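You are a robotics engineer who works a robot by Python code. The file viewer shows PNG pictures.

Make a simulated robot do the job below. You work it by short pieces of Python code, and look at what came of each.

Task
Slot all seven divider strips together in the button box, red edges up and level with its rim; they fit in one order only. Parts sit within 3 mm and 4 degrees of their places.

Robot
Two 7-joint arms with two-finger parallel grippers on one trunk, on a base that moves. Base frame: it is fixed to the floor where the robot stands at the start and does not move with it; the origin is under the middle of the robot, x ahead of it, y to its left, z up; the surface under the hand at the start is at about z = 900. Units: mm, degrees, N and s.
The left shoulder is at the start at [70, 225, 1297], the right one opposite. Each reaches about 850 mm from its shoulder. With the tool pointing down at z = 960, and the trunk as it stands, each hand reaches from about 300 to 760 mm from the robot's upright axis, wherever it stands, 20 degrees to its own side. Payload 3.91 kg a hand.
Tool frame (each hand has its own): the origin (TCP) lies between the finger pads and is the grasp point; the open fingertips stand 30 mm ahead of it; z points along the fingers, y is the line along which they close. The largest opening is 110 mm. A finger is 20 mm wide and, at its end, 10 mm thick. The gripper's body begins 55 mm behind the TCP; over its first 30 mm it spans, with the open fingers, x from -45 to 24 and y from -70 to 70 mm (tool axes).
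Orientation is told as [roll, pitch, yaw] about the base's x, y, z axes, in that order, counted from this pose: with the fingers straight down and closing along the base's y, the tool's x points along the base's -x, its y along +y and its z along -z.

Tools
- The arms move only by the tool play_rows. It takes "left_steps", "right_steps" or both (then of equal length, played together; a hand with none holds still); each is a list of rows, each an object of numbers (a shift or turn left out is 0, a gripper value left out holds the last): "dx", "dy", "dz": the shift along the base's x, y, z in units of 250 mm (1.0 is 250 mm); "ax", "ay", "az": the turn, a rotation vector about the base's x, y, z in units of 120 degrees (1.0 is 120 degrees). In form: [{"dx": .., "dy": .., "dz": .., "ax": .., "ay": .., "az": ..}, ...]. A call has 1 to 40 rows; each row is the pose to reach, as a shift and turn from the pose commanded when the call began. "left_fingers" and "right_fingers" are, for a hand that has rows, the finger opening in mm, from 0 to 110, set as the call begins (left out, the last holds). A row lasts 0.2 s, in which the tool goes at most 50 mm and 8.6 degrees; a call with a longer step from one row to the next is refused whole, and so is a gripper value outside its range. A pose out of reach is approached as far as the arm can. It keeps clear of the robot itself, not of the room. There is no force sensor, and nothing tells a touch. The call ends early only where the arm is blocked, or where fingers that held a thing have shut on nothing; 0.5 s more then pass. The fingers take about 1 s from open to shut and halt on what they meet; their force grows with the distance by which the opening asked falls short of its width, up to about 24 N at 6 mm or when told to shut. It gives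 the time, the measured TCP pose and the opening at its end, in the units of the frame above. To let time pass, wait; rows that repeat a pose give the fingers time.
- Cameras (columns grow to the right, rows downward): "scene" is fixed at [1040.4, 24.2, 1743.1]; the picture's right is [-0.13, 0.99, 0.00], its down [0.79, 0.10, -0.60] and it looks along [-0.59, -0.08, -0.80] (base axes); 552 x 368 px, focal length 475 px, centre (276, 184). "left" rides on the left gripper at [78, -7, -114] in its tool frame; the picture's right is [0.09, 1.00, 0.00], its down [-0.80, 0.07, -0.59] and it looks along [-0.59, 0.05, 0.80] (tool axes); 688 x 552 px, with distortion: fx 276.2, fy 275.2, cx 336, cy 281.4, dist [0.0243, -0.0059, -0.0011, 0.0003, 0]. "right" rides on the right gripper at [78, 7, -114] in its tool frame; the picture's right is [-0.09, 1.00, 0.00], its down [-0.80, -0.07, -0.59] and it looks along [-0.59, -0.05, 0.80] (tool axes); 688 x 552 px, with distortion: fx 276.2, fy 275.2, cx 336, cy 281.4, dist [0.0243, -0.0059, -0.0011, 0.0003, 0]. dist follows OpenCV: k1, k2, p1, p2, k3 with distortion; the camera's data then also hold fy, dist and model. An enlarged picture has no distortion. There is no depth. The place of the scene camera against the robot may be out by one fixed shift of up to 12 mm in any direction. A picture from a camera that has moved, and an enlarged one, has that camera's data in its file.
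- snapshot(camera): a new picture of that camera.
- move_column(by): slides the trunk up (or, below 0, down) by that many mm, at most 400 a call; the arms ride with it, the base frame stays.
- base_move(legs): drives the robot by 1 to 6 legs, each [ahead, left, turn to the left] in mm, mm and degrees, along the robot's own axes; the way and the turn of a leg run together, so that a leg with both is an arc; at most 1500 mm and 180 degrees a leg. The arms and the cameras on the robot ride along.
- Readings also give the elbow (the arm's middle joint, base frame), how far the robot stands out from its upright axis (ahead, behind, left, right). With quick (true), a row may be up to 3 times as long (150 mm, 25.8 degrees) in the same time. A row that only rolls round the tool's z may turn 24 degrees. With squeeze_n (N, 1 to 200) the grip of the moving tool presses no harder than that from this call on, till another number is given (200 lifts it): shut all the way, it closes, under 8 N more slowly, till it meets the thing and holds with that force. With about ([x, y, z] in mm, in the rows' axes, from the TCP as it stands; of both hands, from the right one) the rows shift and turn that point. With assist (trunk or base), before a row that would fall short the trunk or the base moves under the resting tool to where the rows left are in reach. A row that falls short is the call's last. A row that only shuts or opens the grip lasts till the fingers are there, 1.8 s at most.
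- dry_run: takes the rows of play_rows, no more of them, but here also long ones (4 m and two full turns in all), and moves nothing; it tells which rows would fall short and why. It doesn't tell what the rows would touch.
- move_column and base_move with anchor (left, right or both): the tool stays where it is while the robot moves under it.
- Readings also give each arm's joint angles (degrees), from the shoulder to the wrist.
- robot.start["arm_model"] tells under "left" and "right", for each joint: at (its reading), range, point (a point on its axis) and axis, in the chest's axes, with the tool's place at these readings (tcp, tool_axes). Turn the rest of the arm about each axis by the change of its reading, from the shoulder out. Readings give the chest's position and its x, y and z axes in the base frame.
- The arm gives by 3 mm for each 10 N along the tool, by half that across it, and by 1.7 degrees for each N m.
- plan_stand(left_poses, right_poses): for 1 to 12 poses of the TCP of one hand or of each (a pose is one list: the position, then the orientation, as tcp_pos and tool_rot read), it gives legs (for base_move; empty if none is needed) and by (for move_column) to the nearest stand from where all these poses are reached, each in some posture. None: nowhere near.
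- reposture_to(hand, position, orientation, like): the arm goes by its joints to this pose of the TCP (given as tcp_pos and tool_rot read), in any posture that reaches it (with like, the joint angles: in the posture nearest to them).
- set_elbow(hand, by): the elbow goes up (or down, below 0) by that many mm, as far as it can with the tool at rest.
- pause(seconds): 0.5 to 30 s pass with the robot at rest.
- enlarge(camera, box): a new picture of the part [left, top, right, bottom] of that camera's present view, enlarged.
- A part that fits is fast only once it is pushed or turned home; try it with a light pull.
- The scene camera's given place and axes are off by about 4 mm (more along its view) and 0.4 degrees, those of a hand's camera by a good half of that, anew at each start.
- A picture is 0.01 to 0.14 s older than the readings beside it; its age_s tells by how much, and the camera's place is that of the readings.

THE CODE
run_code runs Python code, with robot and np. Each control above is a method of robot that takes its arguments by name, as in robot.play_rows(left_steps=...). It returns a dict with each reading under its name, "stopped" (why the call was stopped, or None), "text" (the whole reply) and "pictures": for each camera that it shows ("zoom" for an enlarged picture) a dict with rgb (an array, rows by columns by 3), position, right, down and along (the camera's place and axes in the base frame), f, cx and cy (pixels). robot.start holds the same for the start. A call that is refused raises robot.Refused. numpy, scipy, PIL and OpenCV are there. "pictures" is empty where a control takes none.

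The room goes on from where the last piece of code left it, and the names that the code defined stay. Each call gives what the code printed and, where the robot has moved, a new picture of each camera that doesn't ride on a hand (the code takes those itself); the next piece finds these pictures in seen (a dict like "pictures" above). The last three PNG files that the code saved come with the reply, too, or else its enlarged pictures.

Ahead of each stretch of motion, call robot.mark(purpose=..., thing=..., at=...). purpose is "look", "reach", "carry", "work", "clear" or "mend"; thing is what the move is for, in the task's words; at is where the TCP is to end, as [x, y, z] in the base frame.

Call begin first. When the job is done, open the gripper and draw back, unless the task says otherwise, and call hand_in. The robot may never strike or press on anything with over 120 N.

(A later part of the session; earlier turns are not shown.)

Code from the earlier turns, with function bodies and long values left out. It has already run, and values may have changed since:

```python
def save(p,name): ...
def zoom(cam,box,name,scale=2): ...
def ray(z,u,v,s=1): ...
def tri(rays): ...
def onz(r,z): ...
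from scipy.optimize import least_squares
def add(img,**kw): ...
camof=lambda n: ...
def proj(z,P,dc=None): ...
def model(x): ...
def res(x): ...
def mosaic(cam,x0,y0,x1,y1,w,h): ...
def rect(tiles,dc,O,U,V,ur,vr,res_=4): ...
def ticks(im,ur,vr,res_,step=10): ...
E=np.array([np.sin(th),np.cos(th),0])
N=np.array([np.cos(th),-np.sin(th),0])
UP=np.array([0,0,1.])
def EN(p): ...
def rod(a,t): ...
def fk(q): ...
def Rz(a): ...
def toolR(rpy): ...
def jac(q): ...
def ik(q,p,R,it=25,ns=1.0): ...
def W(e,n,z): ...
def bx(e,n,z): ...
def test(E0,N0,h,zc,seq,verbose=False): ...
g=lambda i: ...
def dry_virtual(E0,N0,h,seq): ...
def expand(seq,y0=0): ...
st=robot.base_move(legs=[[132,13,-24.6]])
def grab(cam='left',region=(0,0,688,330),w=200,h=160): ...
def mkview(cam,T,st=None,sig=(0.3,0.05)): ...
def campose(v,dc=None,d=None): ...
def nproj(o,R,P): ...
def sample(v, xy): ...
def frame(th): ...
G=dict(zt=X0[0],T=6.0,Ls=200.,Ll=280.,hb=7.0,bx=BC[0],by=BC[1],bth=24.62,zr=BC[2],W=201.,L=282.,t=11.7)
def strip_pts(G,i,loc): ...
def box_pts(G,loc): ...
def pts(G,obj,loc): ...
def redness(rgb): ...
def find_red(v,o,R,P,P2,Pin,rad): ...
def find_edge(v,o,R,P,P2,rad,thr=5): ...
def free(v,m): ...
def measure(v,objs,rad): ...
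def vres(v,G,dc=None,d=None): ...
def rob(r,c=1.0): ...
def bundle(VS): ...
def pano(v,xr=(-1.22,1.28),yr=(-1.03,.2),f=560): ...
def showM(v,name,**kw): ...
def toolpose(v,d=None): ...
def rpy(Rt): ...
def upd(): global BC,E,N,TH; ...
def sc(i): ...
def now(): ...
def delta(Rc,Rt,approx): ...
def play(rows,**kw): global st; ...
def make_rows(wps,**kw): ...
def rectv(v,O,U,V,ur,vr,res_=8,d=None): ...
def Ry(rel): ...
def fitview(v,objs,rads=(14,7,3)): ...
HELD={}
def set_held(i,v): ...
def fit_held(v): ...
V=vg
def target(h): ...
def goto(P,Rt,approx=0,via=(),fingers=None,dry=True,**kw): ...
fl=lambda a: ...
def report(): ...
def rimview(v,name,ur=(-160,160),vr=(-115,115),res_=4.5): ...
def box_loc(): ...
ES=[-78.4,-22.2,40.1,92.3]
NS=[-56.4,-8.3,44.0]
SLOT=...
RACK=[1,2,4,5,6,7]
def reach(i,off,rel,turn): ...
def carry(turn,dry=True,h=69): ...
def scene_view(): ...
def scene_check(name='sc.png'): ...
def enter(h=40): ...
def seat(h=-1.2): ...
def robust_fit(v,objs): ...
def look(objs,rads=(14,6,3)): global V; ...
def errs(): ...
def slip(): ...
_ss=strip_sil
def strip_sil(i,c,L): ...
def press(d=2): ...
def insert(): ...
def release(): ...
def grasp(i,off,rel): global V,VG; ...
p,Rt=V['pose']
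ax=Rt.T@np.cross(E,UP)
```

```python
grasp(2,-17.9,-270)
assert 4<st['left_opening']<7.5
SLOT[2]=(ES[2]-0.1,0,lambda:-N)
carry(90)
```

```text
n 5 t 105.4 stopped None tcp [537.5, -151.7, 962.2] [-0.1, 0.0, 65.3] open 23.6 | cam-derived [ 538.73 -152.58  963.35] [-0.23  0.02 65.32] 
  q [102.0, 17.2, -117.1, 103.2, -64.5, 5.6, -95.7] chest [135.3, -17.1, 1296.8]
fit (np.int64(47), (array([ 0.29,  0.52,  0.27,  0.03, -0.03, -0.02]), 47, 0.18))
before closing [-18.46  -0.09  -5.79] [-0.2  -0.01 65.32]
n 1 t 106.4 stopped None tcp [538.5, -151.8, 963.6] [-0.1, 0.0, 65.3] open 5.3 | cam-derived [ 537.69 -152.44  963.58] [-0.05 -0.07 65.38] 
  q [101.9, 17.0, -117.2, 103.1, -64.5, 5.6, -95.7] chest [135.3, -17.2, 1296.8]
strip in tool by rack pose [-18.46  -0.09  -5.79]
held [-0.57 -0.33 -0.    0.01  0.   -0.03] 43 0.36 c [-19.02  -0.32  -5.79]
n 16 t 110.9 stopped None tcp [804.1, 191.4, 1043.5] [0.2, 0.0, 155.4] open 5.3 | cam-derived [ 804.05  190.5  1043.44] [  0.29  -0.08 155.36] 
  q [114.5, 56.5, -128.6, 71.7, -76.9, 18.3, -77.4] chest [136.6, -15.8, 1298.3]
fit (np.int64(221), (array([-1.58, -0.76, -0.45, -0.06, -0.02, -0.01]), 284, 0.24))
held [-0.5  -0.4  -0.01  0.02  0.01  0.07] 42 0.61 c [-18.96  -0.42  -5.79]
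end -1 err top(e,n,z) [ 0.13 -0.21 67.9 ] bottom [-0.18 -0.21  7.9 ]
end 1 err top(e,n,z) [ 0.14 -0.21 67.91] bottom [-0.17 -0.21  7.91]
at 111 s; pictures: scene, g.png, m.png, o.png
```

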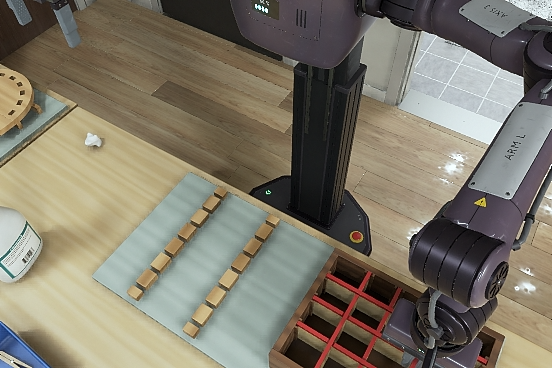

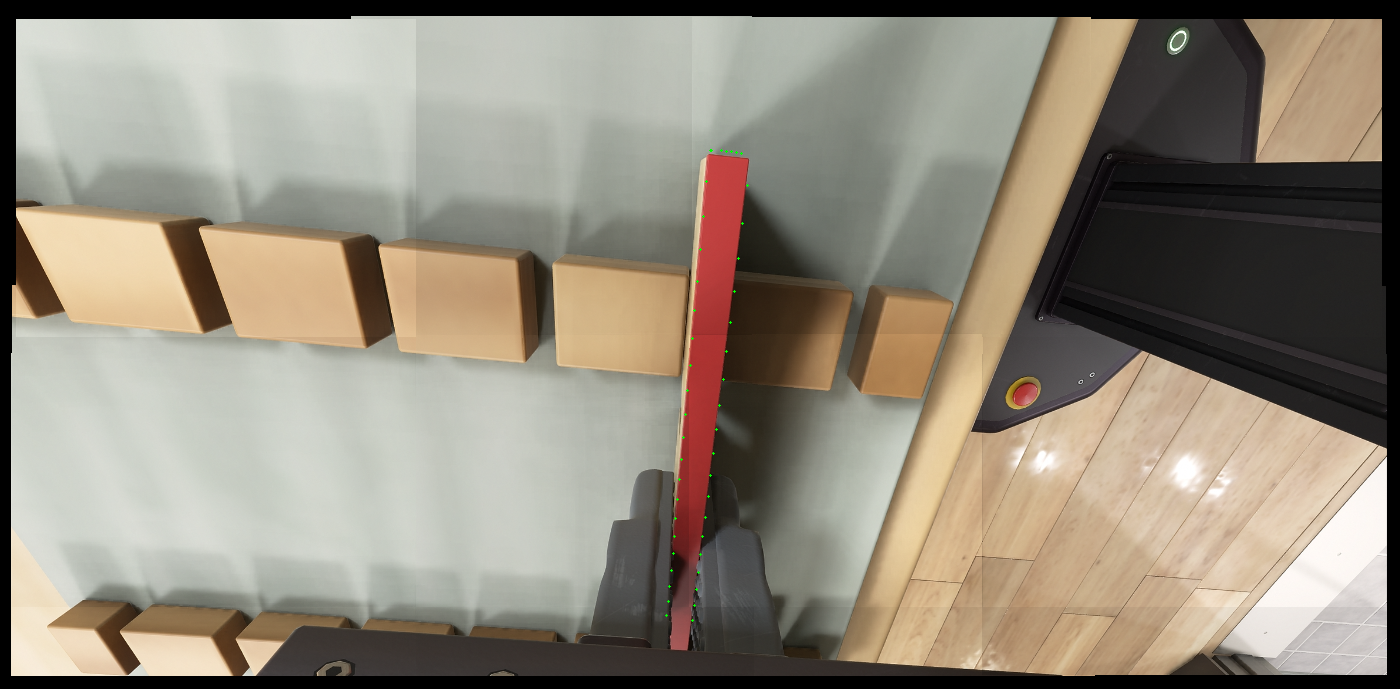

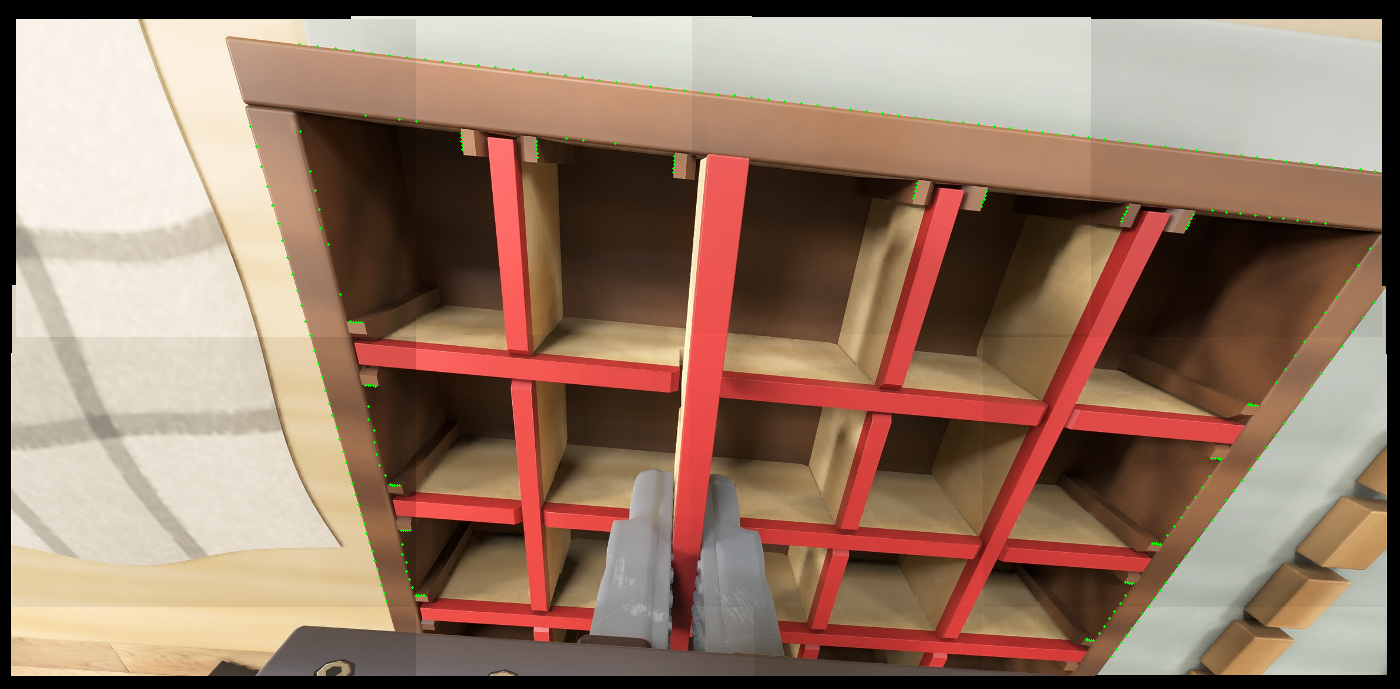

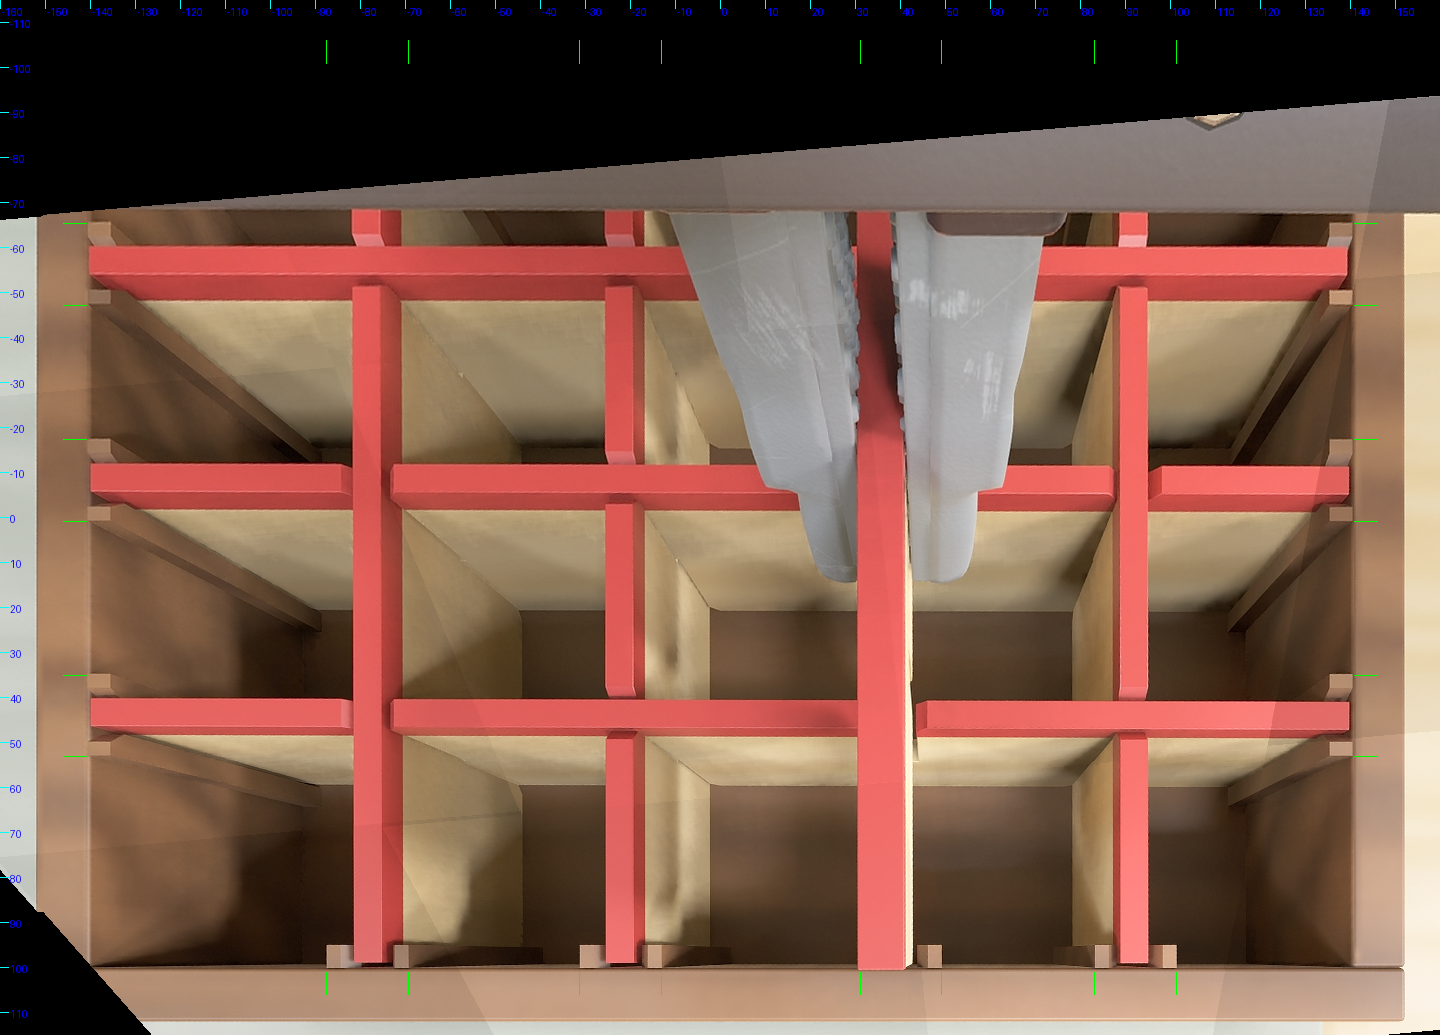

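```python
SLOT[2]=(ES[2]-0.1,-0.2,lambda:-N)
insert()
```

```text
n 6 t 112.6 stopped None tcp [804.7, 190.2, 1016.1] [-0.2, 0.1, 155.3] open 5.3 | cam-derived [ 805.03  191.8  1016.18] [ -0.35   0.14 155.43] 
  q [110.9, 56.6, -128.4, 71.9, -73.4, 16.7, -76.2] chest [136.6, -15.8, 1298.3]
fit (np.int64(183), (array([ 0.1 , -0.9 ,  0.48,  0.04, -0.  , -0.07]), 228, 0.2))
held [-0.5  -0.36 -0.01  0.02  0.    0.03] 41 0.68 c [-18.96  -0.37  -5.79]
end -1 err top(e,n,z) [ 0.02 -0.15 40.12] bottom [  0.36  -0.04 -19.88]
end 1 err top(e,n,z) [-0.16 -0.15 39.74] bottom [  0.17  -0.04 -20.26]
slip 0.0024363564041368336
n 7 t 114.5 stopped None tcp [804.7, 191.4, 974.7] [0.1, -0.2, 155.3] open 5.3 | cam-derived [804.6  190.16 973.82] [  0.05  -0.09 155.44] 
  q [104.2, 56.2, -126.1, 70.0, -69.5, 15.6, -76.2] chest [136.7, -16.6, 1296.6]
fit (np.int64(107), (array([-1.17,  0.32, -0.73,  0.05, -0.01, -0.14]), 125, 0.22))
held [-0.49 -0.29 -0.01  0.01  0.    0.02] 39 0.68 c [-18.95  -0.29  -5.79]
end -1 err top(e,n,z) [-0.51 -0.23 -0.85] bottom [ -0.65  -0.36 -60.85]
end 1 err top(e,n,z) [-0.58 -0.23 -0.43] bottom [ -0.72  -0.36 -60.43]
slip 0.004325775656324582
at 114 s; pictures: scene, m.png
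```

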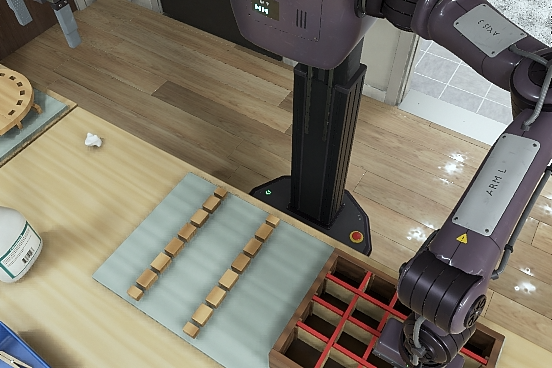

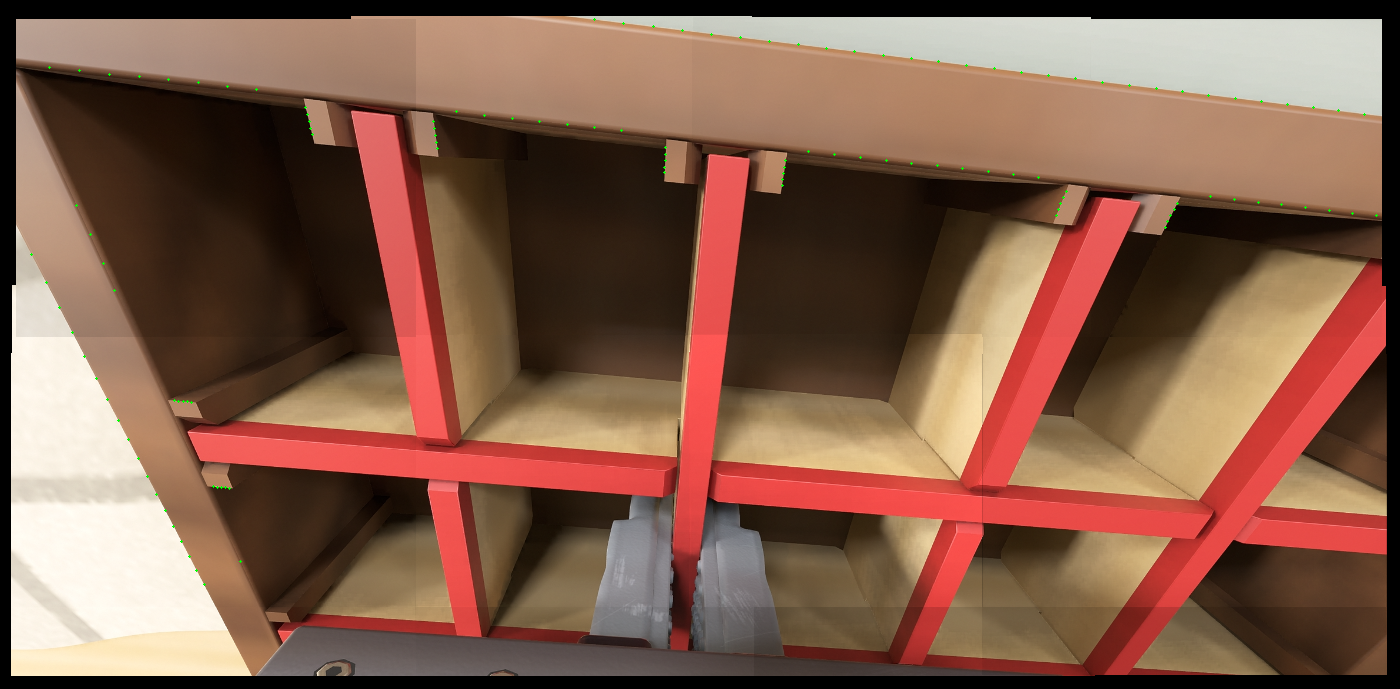

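```python
release(); p,Rt=V['pose']; P=bx(110,-15,200)
robot.mark(purpose='clear',thing='button box',at=fl(P))
goto(P,Rt,0,via=[(p+75*UP,0)],blend=16)
look(['box']); rimview(V,'o.png')
vs=scene_view(); rimview(vs,'o2.png'); zoom('right',[490,20,688,260],'r5',1)
# strip offsets, assuming tops at rim height, from two different viewpoints
def offs(v):
    o,R=campose(v); out={}
    for i,(e0,n0,d) in {3:(ES[1],0,-N),6:(0,NS[1],-E),1:(ES[3],0,N),5:(0,NS[2],E),4:(ES[0],0,-N),7:(0,NS[0],-E),2:(ES[2],0,-N)}.items():
        F=np.array([d,np.cross(d,UP),UP]).T; c=bx(e0,n0,0); L=G['Ls'] if i<5 else G['Ll']
        Pf=lambda loc,y=0:c+(loc*[L/2,G['T']/2,G['hb']]+[0,y,0])@F.T
        loc,dl,li=_ss(i,F.T@(o-c),200 if i<5 else 280); ok,m,n=find_red(v,o,R,Pf(loc),Pf(loc+dl),Pf(li),10); ok&=(dl[:,0]>0)
        if ok.sum()>5: out[i]=(round(float(least_squares(lambda y:rob(((nproj(o,R,Pf(loc[ok],y[0]))-m[ok])*n[ok]).sum(1)*950,2),[0.]).x[0]),2),int(ok.sum()))
    return out
print(offs(V));print(offs(vs))
```

```text
n 1 t 115.2 stopped None tcp [804.2, 190.9, 974.6] [0.1, -0.2, 155.3] open 24.3 | cam-derived [804.1  189.63 973.68] [  0.11  -0.12 155.4 ] 
  q [104.2, 56.2, -126.1, 69.9, -69.5, 15.7, -76.3] chest [136.9, -16.0, 1296.7]
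fit (np.int64(105), (array([-1.27,  0.26, -0.79,  0.07, -0.02, -0.15]), 124, 0.27))
Traceback (most recent call last):
  File "code43", line 3, in <module>
    goto(P,Rt,0,via=[(p+75*UP,0)],blend=16)
    ~~~~^^^^^^^^^^^^^^^^^^^^^^^^^^^^^^^^^^^
  File "code17", line 43, in goto
    if 'every row' not in d: raise RuntimeError(d)
                             ^^^^^^^^^^^^^^^^^^^^^
RuntimeError: left hand would fall short: row 7, 8, 9 (row 7: joint 3, 5 at its end (1 is at the shoulder); short by 16.0 mm and 0.0 degrees; another posture of the arm reaches the last pose; with assist the robot looks for a place from which the rows are in reach)
at 115 s; pictures: scene, 883_zoom.png, 884_zoom.png, 885_zoom.png
```

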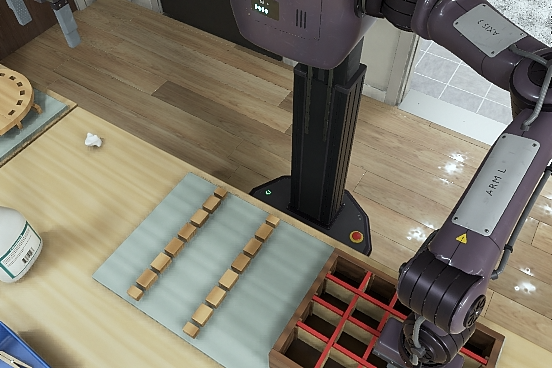

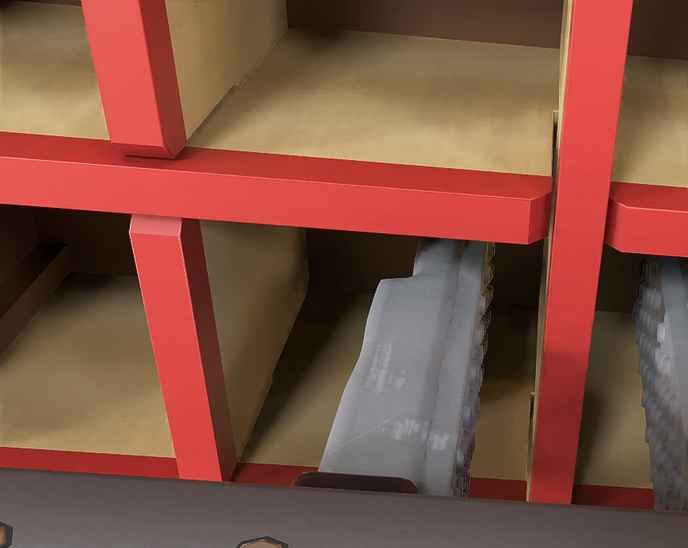

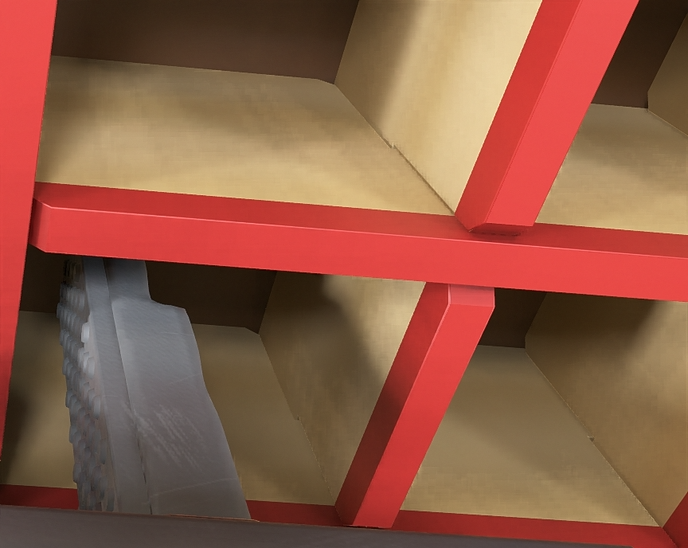

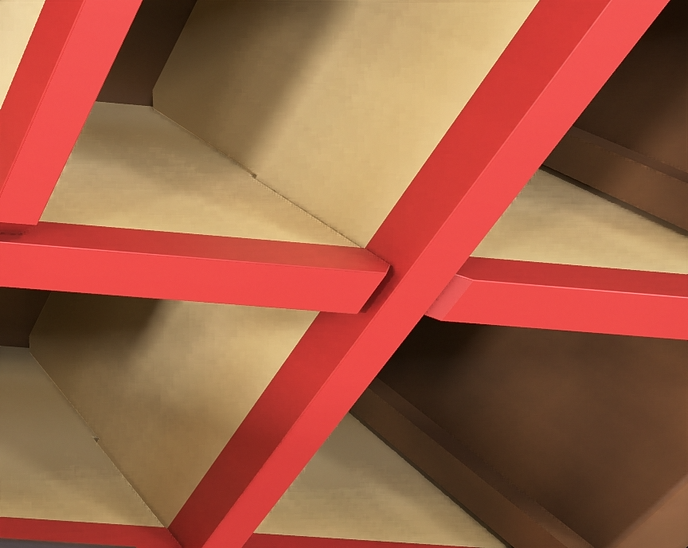

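```python
p,Rt=V['pose']
for P in (bx(40,-10,160),bx(40,0,140),bx(40,18,120),bx(40,18,95)):
    try:
        robot.mark(purpose='clear',thing='button box',at=fl(P))
        goto(P,Rt,0,via=[(p+75*UP,0)],blend=16); break
    except RuntimeError as ex: print(ex)
look(['box']); rimview(V,'o.png')
vs=scene_view(); rimview(vs,'o2.png')
def offs(v):
    o,R=campose(v); out={}
    for i,(e0,n0,d) in {3:(ES[1],0,-N),6:(0,NS[1],-E),1:(ES[3],0,N),5:(0,NS[2],E),4:(ES[0],0,-N),7:(0,NS[0],-E),2:(ES[2],0,-N)}.items():
        F=np.array([d,np.cross(d,UP),UP]).T; c=bx(e0,n0,0); L=G['Ls'] if i<5 else G['Ll']
        Pf=lambda loc,y=0:c+(loc*[L/2,G['T']/2,G['hb']]+[0,y,0])@F.T
        loc,dl,li=_ss(i,F.T@(o-c),200 if i<5 else 280); ok,m,n=find_red(v,o,R,Pf(loc),Pf(loc+dl),Pf(li),10); ok&=(dl[:,0]>0)
        if ok.sum()>5: out[i]=(round(float(least_squares(lambda y:rob(((nproj(o,R,Pf(loc[ok],y[0]))-m[ok])*n[ok]).sum(1)*950,2),[0.]).x[0]),2),int(ok.sum()))
    return out
print(offs(V));print(offs(vs))
```

```text
n 7 t 117.1 stopped None tcp [779.4, 205.4, 1143.1] [0.1, -0.2, 155.3] open 24.3 | cam-derived [ 780.66  206.   1143.01] [  0.24  -0.2  155.36] 
  q [137.2, 55.5, -143.1, 78.3, -84.0, 26.5, -78.0] chest [136.4, -16.3, 1297.8]
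fit (np.int64(411), (array([ 0.  ,  0.03,  0.59, -0.15, -0.01, -0.04]), 456, 0.27))
{3: (-0.34, 56), 6: (0.35, 88), 1: (0.46, 60), 5: (-0.53, 87), 4: (-0.16, 61), 7: (0.36, 76), 2: (-0.59, 64)}
{3: (-0.26, 34), 6: (0.21, 69), 1: (0.65, 7), 5: (-0.44, 39), 4: (-0.14, 58), 7: (0.21, 71), 2: (-0.55, 29)}
at 117 s; pictures: scene, o.png, o2.png
```

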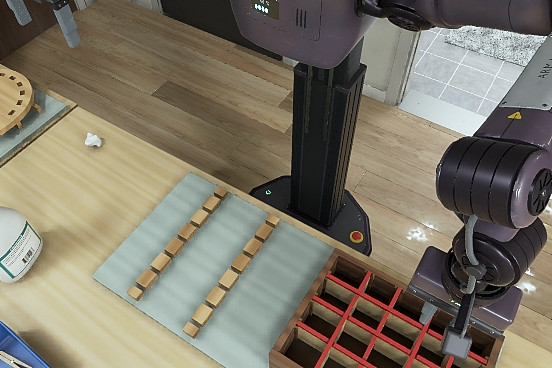

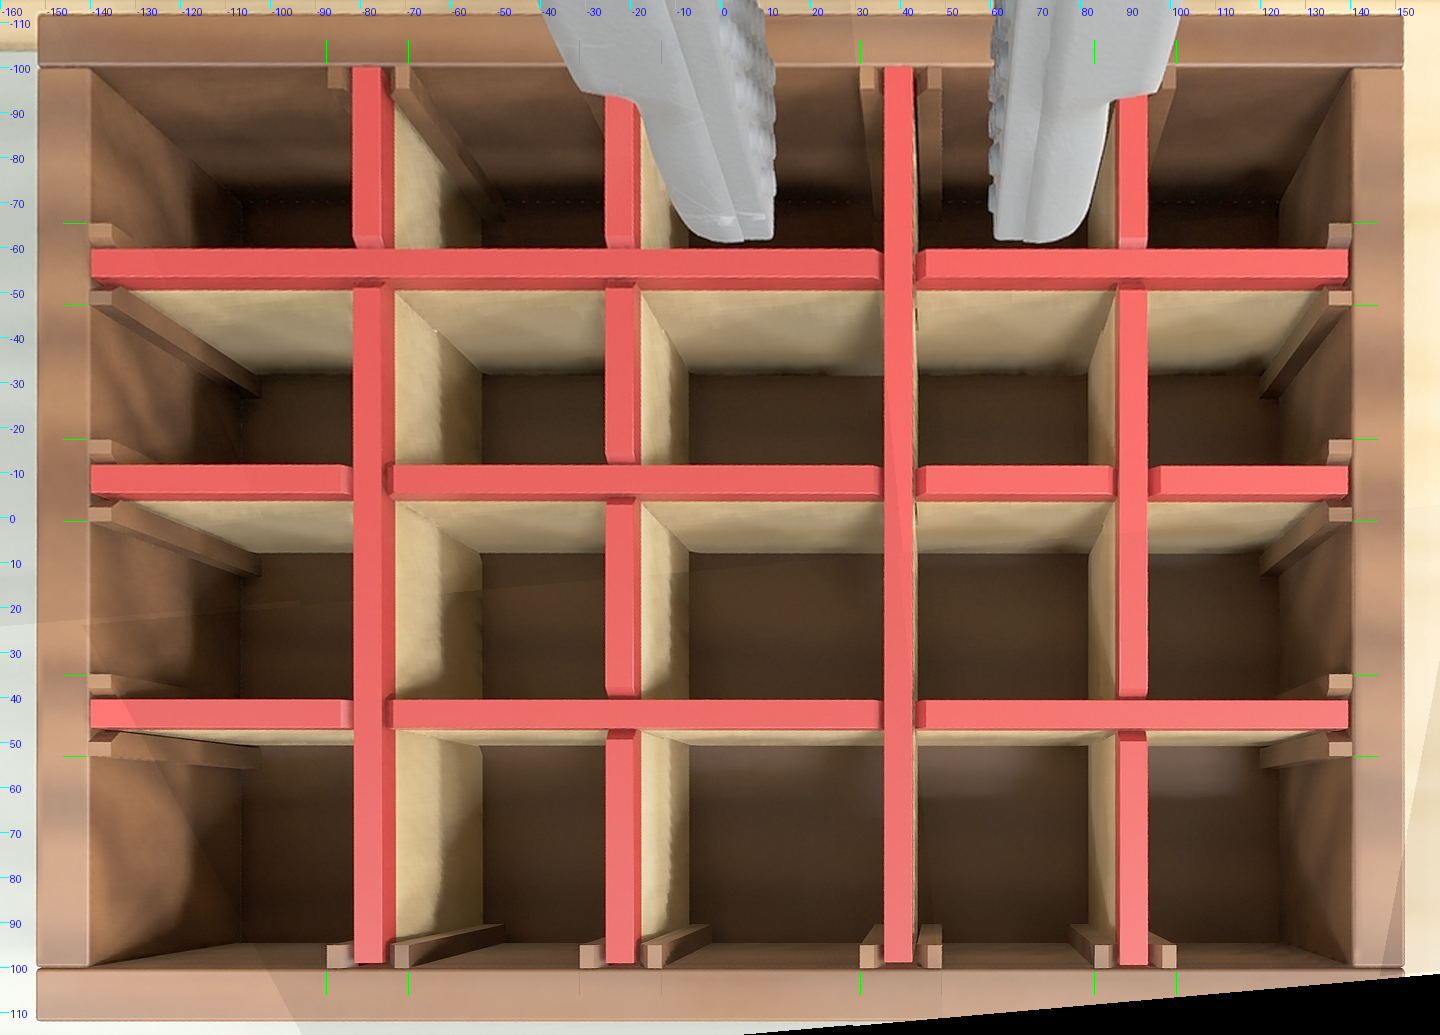

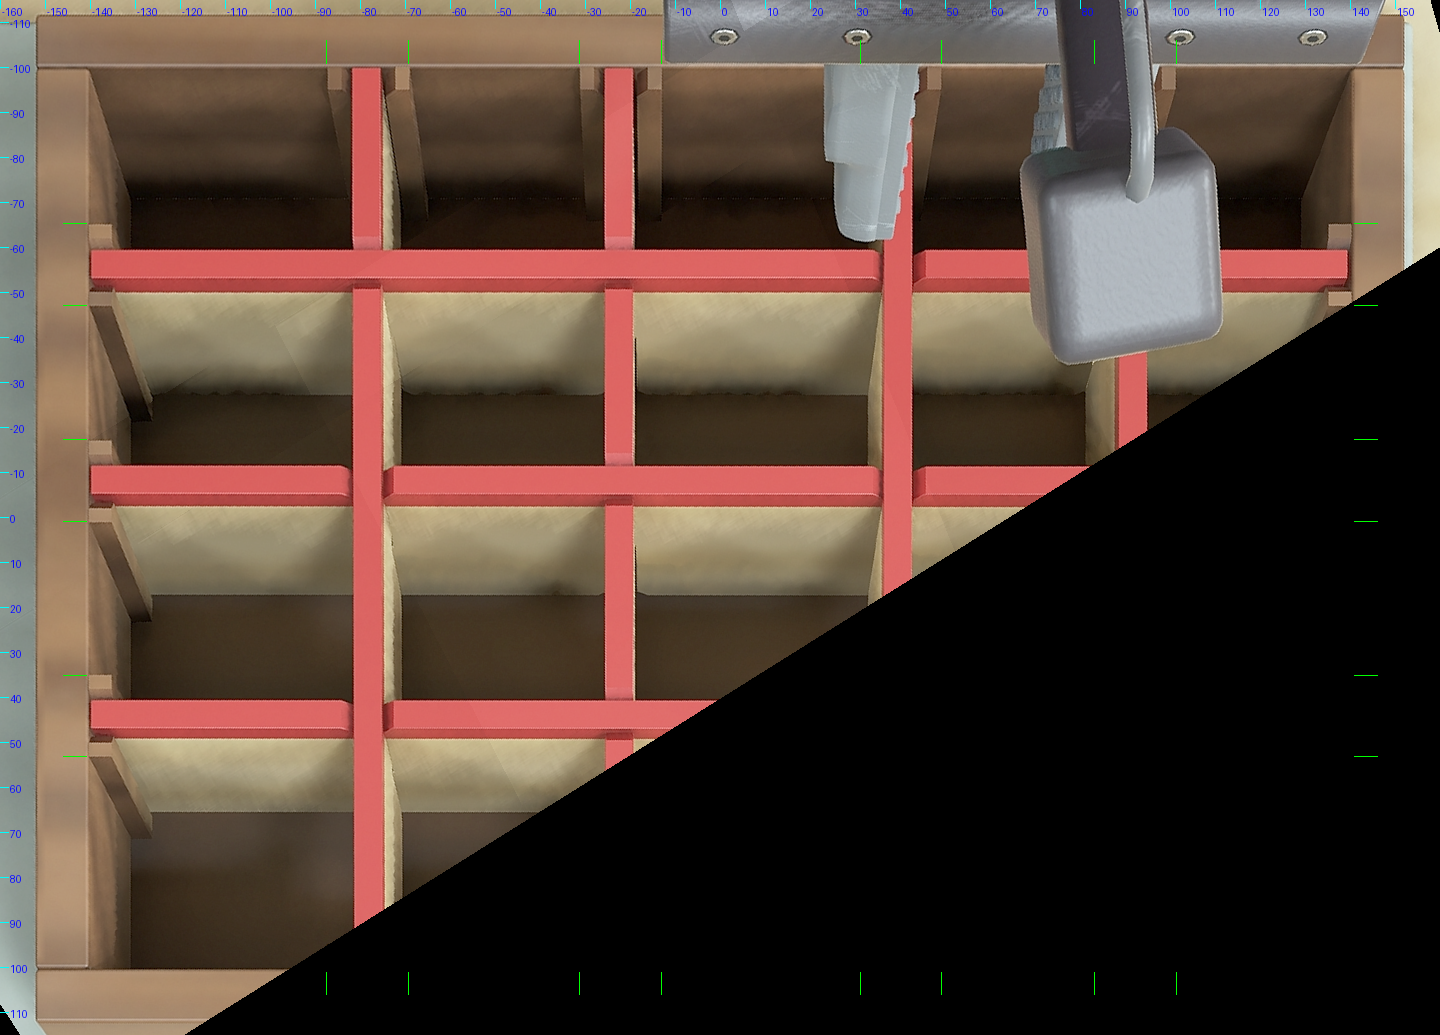

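Request:
hand_in()

```text
Handed in.
```

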